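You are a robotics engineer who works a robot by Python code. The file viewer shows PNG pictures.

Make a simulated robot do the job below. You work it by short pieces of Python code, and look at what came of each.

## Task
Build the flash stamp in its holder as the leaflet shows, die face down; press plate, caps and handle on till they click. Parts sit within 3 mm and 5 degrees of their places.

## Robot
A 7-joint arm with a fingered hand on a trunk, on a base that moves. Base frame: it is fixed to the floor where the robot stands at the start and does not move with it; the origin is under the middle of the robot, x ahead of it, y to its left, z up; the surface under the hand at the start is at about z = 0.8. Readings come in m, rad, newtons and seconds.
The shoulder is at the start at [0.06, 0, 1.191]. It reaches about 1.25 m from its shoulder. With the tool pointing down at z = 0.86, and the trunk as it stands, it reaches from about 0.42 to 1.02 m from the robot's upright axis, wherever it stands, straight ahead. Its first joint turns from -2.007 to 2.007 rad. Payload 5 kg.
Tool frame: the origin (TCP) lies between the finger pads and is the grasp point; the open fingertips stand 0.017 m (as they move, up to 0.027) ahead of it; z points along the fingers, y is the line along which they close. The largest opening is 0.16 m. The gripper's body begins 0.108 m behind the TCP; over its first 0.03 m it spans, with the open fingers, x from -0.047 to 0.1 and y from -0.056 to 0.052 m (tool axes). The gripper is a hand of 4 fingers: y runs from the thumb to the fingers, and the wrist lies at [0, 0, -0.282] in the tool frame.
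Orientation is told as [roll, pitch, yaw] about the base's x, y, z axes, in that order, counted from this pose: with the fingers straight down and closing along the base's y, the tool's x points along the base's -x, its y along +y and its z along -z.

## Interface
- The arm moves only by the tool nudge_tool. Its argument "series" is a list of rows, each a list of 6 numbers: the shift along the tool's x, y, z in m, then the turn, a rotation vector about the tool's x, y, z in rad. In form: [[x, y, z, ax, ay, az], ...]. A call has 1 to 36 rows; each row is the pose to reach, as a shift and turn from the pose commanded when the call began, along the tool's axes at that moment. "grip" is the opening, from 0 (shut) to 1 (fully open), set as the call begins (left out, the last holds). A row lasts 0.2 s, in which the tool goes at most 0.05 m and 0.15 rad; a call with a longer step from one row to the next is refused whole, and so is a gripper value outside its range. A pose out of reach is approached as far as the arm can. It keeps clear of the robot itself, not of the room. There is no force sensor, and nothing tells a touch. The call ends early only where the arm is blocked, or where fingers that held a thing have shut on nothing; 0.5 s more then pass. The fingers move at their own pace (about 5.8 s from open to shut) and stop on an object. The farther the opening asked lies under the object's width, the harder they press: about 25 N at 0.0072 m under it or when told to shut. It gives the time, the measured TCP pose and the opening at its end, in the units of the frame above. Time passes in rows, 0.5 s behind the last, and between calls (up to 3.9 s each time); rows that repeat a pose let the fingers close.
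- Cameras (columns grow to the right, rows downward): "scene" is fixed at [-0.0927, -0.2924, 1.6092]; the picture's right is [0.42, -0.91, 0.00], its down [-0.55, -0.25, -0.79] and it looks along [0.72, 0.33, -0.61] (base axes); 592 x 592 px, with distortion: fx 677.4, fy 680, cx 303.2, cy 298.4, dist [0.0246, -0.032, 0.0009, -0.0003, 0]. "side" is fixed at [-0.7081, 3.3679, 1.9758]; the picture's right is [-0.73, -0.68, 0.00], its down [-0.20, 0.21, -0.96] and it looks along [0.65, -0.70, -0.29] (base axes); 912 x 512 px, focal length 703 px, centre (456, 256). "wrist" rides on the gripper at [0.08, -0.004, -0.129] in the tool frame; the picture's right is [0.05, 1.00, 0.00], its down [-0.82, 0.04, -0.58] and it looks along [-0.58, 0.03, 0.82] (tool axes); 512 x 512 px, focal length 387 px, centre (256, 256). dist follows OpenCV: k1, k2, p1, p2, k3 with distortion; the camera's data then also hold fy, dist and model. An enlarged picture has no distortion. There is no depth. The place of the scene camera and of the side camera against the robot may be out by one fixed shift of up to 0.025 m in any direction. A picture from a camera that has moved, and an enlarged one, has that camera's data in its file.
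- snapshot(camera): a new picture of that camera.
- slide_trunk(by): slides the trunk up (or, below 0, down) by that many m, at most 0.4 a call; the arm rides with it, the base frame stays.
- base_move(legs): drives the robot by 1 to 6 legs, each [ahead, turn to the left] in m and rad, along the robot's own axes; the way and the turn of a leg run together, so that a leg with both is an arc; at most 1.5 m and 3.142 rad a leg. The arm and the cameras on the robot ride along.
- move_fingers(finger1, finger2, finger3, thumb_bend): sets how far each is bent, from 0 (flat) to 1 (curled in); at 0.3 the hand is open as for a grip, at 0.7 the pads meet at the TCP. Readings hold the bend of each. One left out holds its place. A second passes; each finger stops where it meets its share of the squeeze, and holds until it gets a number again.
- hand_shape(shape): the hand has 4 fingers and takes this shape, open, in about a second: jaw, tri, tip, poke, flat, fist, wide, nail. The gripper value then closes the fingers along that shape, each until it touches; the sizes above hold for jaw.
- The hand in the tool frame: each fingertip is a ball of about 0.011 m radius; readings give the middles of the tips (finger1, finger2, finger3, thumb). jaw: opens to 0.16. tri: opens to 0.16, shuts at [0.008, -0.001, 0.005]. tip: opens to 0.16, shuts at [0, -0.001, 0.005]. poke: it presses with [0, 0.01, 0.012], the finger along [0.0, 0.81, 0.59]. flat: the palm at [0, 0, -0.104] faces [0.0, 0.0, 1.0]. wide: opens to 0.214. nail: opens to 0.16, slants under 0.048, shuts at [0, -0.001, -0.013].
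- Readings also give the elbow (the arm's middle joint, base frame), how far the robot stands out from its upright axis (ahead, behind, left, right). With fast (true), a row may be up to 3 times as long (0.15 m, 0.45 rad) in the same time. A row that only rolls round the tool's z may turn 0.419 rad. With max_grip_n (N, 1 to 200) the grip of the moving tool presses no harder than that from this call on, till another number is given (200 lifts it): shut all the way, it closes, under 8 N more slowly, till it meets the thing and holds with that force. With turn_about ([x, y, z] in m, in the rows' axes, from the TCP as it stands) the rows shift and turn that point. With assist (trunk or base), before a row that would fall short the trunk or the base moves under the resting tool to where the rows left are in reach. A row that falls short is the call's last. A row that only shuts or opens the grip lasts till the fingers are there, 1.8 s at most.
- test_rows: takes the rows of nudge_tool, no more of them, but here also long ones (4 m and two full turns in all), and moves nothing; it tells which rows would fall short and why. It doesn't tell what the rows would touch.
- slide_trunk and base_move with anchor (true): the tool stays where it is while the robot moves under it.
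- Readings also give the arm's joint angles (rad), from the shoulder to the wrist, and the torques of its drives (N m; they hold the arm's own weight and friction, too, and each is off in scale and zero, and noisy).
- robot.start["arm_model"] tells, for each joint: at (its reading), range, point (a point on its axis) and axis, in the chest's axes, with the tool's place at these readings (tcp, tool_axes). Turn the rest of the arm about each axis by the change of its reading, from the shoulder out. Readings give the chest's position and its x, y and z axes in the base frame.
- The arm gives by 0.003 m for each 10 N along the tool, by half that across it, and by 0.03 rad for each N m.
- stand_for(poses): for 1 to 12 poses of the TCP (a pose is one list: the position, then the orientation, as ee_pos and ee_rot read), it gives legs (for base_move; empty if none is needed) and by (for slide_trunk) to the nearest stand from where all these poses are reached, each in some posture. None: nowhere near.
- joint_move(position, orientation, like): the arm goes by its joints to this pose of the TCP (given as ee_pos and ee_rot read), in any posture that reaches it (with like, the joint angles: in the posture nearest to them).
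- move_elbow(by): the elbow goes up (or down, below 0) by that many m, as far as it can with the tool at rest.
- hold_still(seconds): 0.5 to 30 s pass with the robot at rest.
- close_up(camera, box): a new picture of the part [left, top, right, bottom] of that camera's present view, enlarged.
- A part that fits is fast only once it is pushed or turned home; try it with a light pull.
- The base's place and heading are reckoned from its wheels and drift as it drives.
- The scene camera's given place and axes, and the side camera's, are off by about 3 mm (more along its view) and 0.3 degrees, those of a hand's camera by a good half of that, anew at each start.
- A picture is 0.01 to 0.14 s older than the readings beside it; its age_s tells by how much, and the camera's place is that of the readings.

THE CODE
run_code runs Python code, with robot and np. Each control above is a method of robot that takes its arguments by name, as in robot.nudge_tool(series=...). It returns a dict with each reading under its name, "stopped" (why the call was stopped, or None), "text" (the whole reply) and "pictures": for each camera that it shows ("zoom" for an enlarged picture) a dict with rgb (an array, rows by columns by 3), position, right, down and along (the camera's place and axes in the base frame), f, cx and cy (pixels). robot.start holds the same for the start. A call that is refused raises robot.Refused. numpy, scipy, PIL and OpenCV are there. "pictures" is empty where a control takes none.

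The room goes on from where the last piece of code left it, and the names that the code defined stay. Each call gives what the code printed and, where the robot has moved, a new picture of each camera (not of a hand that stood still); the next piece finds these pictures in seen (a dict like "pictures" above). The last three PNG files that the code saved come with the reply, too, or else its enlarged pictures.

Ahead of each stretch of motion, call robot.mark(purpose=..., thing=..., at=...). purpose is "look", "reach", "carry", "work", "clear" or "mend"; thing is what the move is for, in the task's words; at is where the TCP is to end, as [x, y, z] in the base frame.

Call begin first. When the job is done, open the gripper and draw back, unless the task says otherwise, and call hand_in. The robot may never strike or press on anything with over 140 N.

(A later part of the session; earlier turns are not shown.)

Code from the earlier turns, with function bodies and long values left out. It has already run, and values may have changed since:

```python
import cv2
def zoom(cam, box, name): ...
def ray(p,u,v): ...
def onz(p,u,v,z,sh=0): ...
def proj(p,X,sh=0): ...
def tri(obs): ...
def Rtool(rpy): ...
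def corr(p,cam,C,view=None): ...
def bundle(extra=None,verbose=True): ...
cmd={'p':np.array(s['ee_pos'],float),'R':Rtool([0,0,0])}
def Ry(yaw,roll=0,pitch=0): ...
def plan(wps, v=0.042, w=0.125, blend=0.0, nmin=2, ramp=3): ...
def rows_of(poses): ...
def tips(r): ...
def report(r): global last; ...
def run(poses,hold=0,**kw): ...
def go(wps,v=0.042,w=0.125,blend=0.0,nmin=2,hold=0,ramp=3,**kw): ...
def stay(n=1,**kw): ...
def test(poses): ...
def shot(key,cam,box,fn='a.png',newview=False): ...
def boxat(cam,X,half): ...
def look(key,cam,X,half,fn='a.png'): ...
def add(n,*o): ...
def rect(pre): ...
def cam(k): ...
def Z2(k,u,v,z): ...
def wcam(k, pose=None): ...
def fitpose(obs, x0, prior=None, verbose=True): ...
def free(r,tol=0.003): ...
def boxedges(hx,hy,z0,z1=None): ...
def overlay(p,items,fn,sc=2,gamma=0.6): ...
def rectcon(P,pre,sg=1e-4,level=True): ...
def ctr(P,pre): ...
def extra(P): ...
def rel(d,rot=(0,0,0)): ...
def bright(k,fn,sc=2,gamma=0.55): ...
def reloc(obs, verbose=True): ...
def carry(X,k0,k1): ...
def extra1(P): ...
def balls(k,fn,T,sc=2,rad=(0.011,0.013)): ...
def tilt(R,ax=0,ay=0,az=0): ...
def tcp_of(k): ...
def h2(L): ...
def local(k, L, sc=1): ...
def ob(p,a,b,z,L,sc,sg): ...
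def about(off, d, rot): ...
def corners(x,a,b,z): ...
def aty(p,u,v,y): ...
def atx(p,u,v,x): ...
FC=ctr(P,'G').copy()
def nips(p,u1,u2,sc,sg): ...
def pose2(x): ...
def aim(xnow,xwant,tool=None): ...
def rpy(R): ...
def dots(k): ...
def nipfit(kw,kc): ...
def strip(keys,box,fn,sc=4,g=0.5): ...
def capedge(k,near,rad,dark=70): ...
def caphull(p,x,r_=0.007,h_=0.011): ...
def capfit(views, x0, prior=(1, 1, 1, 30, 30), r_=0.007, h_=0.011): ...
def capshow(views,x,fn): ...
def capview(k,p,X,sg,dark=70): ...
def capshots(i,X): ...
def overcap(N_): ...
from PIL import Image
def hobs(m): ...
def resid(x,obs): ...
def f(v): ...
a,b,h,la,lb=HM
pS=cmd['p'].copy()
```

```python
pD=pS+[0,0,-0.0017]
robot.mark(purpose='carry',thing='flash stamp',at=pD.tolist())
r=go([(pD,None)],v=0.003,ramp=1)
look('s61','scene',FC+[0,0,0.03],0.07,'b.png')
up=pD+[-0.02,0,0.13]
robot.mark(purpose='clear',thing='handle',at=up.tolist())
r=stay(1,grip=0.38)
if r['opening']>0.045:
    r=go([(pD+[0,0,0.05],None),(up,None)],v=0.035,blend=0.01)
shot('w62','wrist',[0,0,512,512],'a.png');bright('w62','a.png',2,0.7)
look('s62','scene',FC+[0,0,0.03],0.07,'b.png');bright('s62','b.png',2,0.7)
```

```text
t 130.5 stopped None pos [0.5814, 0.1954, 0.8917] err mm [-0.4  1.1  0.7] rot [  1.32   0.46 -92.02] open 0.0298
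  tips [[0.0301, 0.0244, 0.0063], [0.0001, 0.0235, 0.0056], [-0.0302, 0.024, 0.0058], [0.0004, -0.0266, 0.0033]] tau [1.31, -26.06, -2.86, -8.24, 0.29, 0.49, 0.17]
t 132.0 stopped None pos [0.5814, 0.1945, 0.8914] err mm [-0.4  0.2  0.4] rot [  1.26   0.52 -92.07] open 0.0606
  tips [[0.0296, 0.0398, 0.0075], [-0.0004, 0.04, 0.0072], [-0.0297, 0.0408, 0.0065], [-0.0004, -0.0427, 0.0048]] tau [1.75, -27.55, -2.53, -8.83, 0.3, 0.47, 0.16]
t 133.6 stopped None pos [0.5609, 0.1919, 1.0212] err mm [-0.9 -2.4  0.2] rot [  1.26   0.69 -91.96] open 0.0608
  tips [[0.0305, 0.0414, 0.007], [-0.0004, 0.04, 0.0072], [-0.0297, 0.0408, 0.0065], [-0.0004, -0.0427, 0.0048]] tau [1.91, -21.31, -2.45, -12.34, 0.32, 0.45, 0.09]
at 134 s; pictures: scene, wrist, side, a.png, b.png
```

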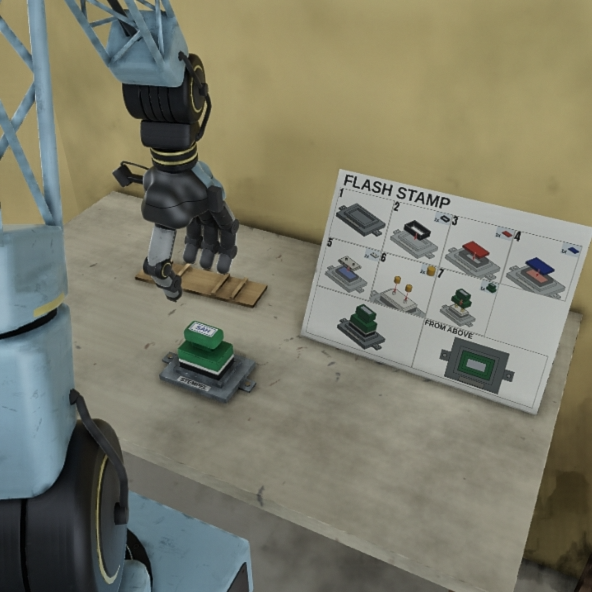

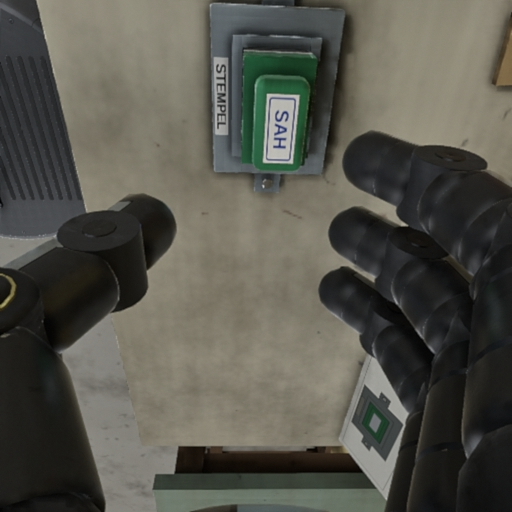

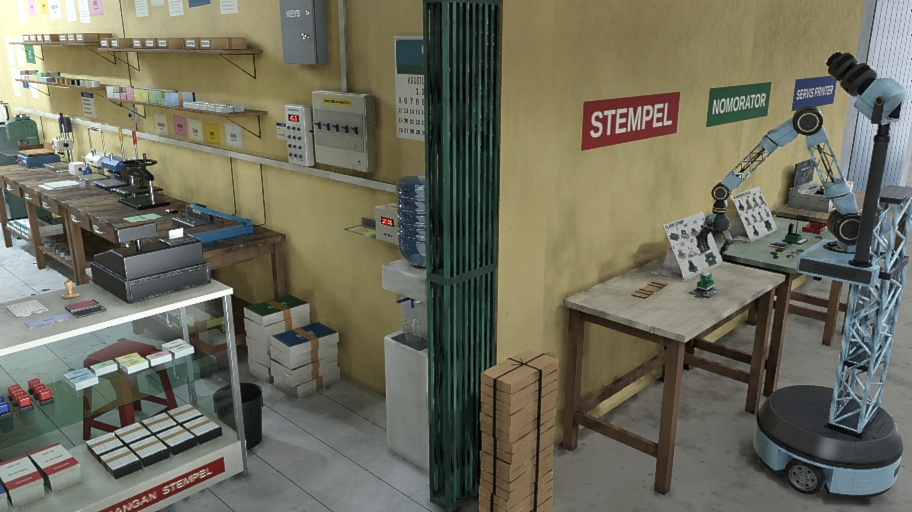

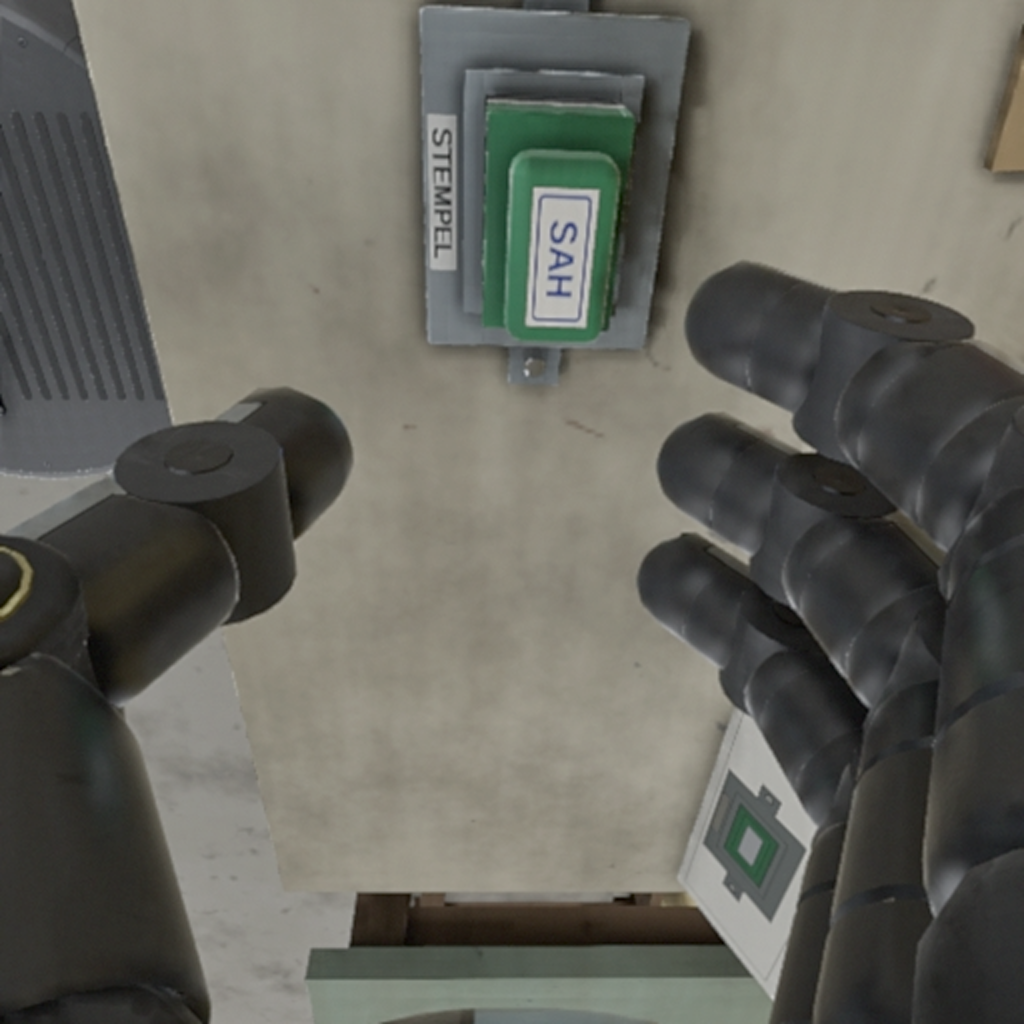

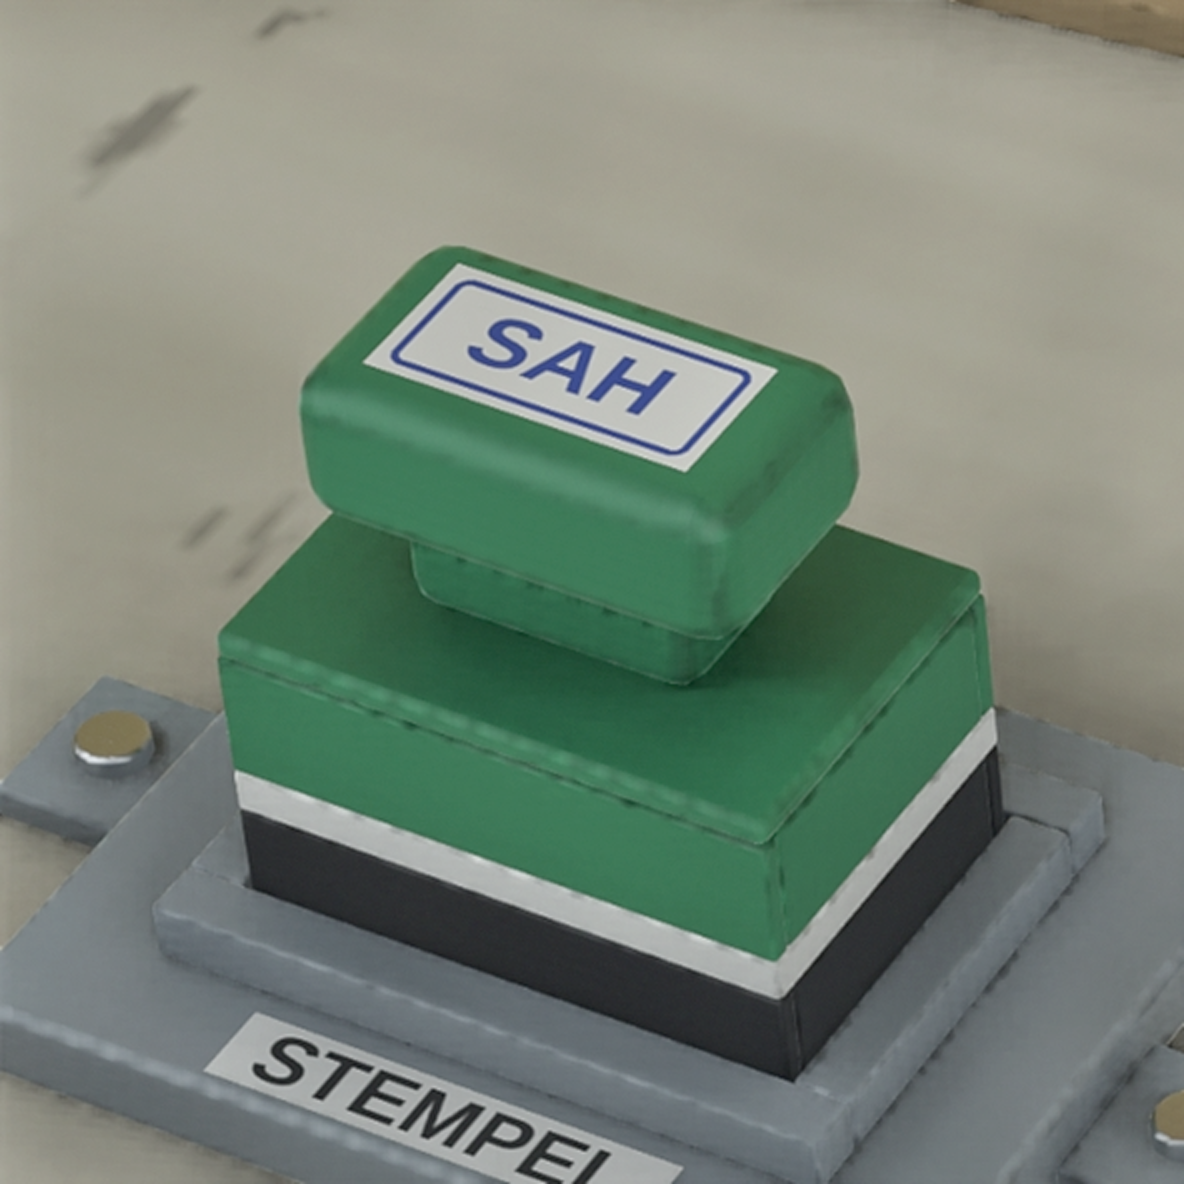

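```python
ps=local('s62',[('lab_np',205,1071),('lab_fp',256,1012),('lab_fm',684,1167)],2)
xf=fitpose(ob(ps,a,b,0,[('np',235,771),('nm',777,963),('fm',993,709)],2,2e-4)+ob(ps,la,lb,h,[('fp',458,263),('fm',777,370),('nm',685,472),('np',362,362)],2,2e-4),[0.580,0.196,0.8378,0,0,-1.5],[1,1,0.0004,100,100,100])
r=robot.snapshot(camera='scene')
im=np.hstack([robot.start['pictures']['scene']['rgb'],r['pictures']['scene']['rgb']])
Image.fromarray(cv2.resize(im,None,fx=1.6,fy=1.6,interpolation=cv2.INTER_CUBIC)).save('cmp.png')
shot('leaf','scene',[295,160,592,420],'leaf.png');bright('leaf','leaf.png',2,0.9)
```

```text
s62 px off [[0.5, 0.3], [-0.0, -0.1], [-0.2, -0.5]]
pose [ 0.5802  0.1966  0.8378 -0.3083  0.003  -1.5964] sd [0.0004 0.0003 0.0004 0.1791 0.2084 0.2028] res [ 0.2  0.7 -1.7  0.7  0.1 -1.5  0.2  0.5  0.6 -0.2  0.2 -0.6  0.4  0.3]
at 134 s; pictures: cmp.png, leaf.png
```

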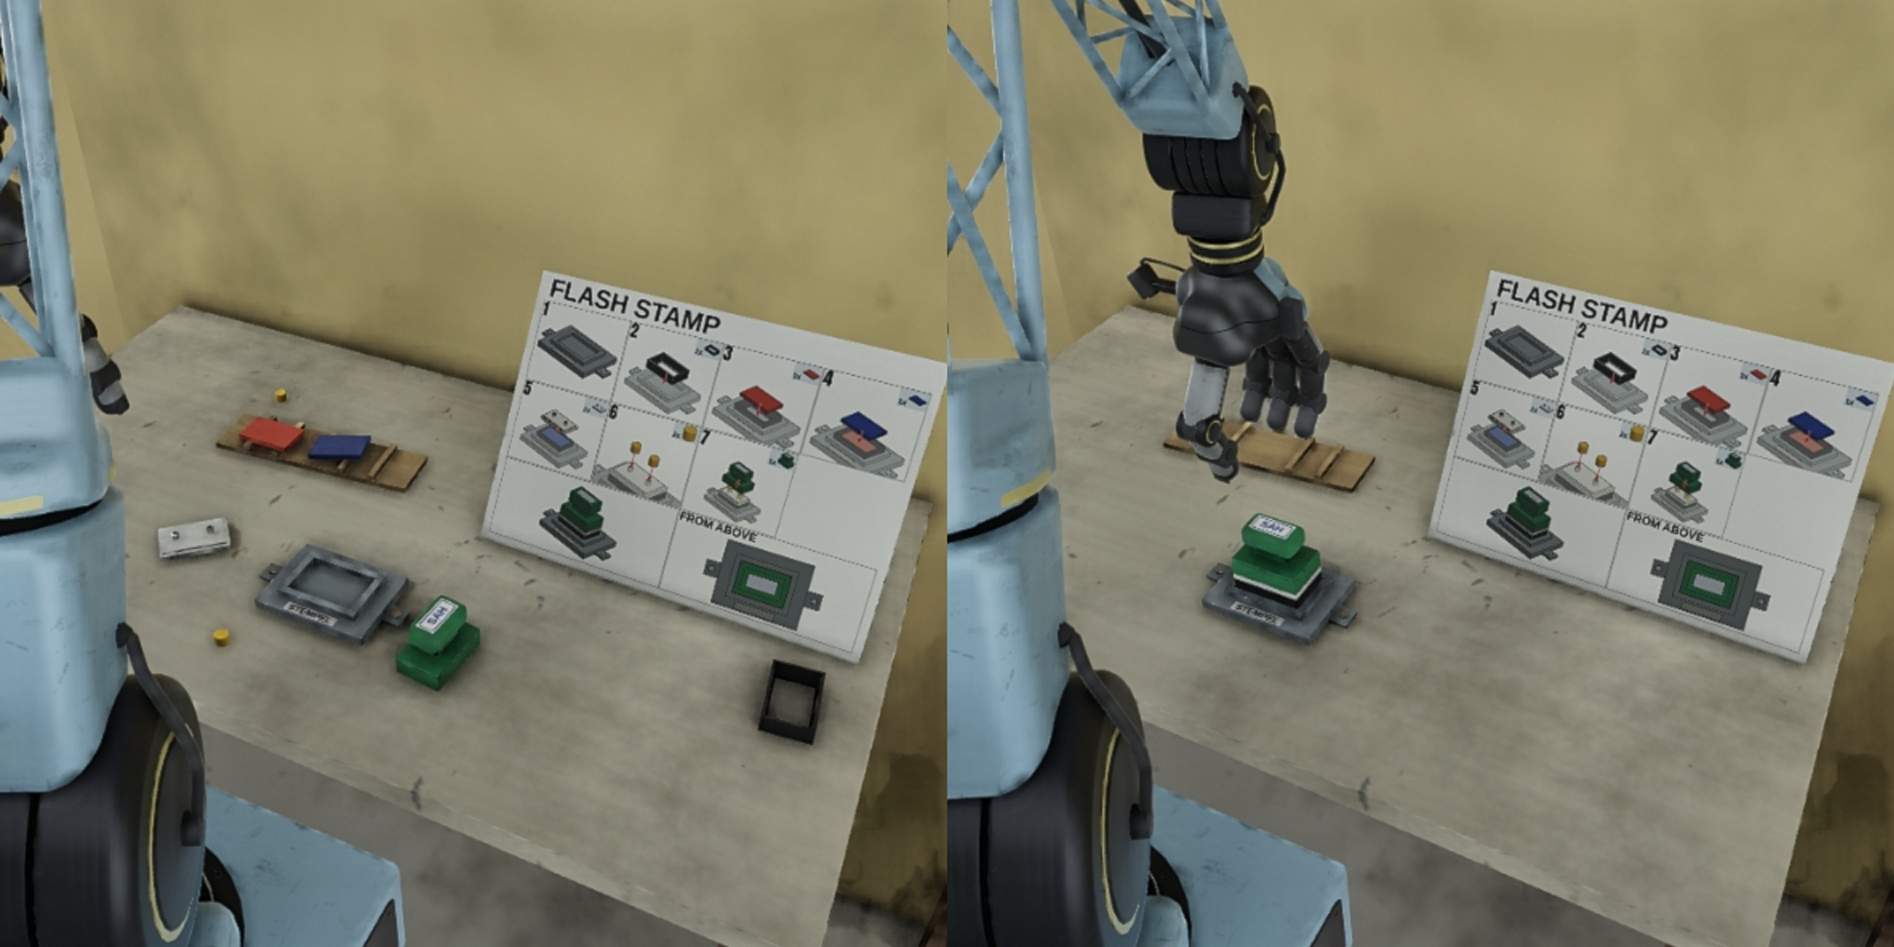

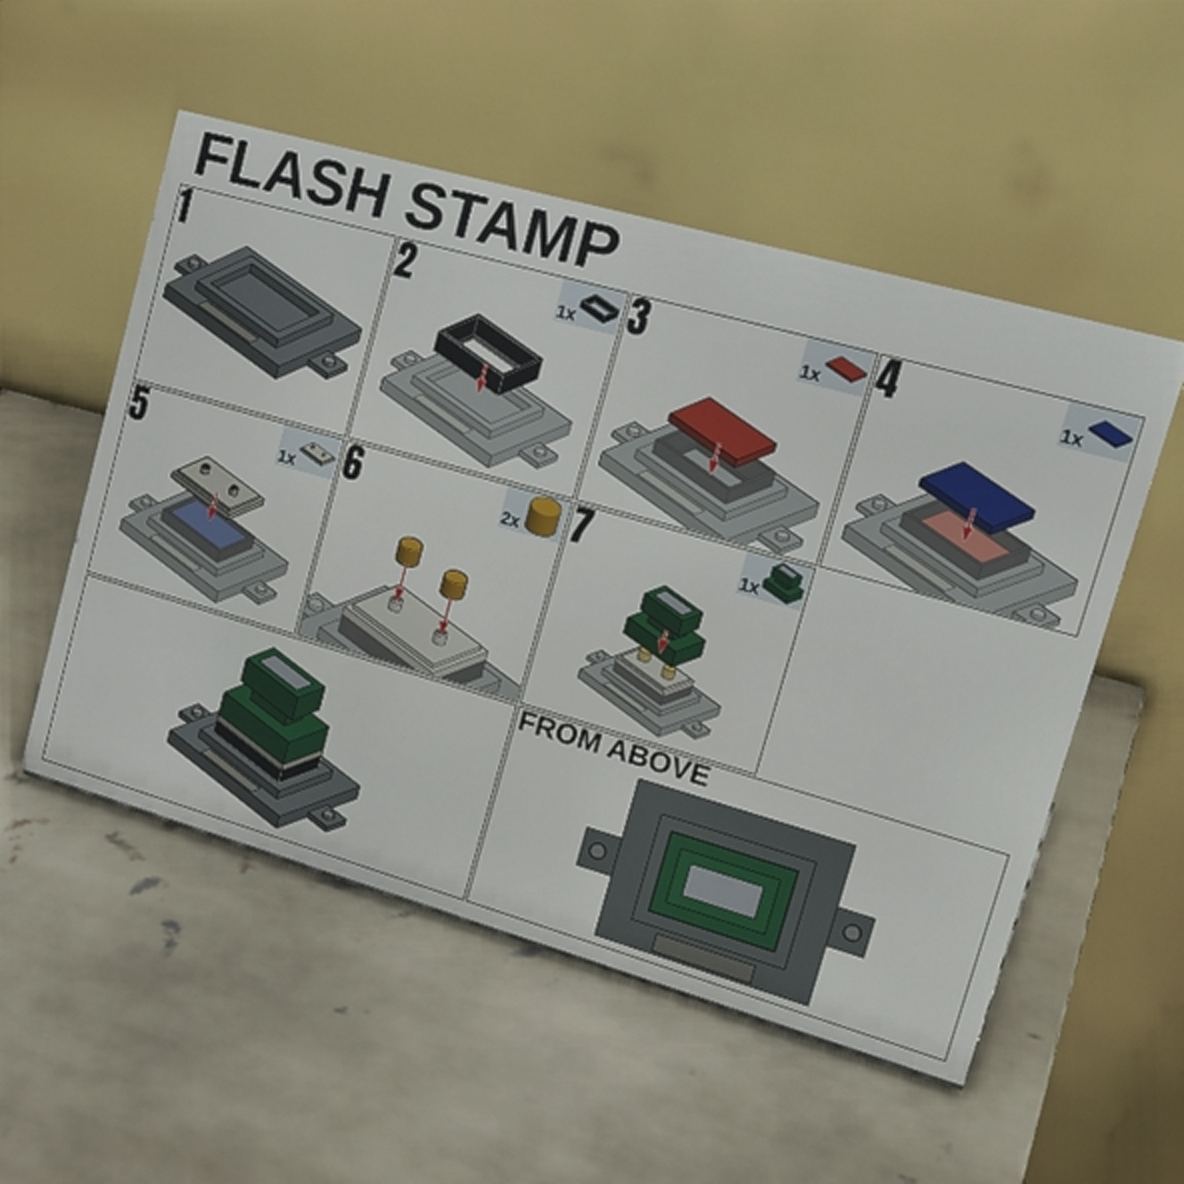

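Request:
hand_in()

```text
Handed in.
```

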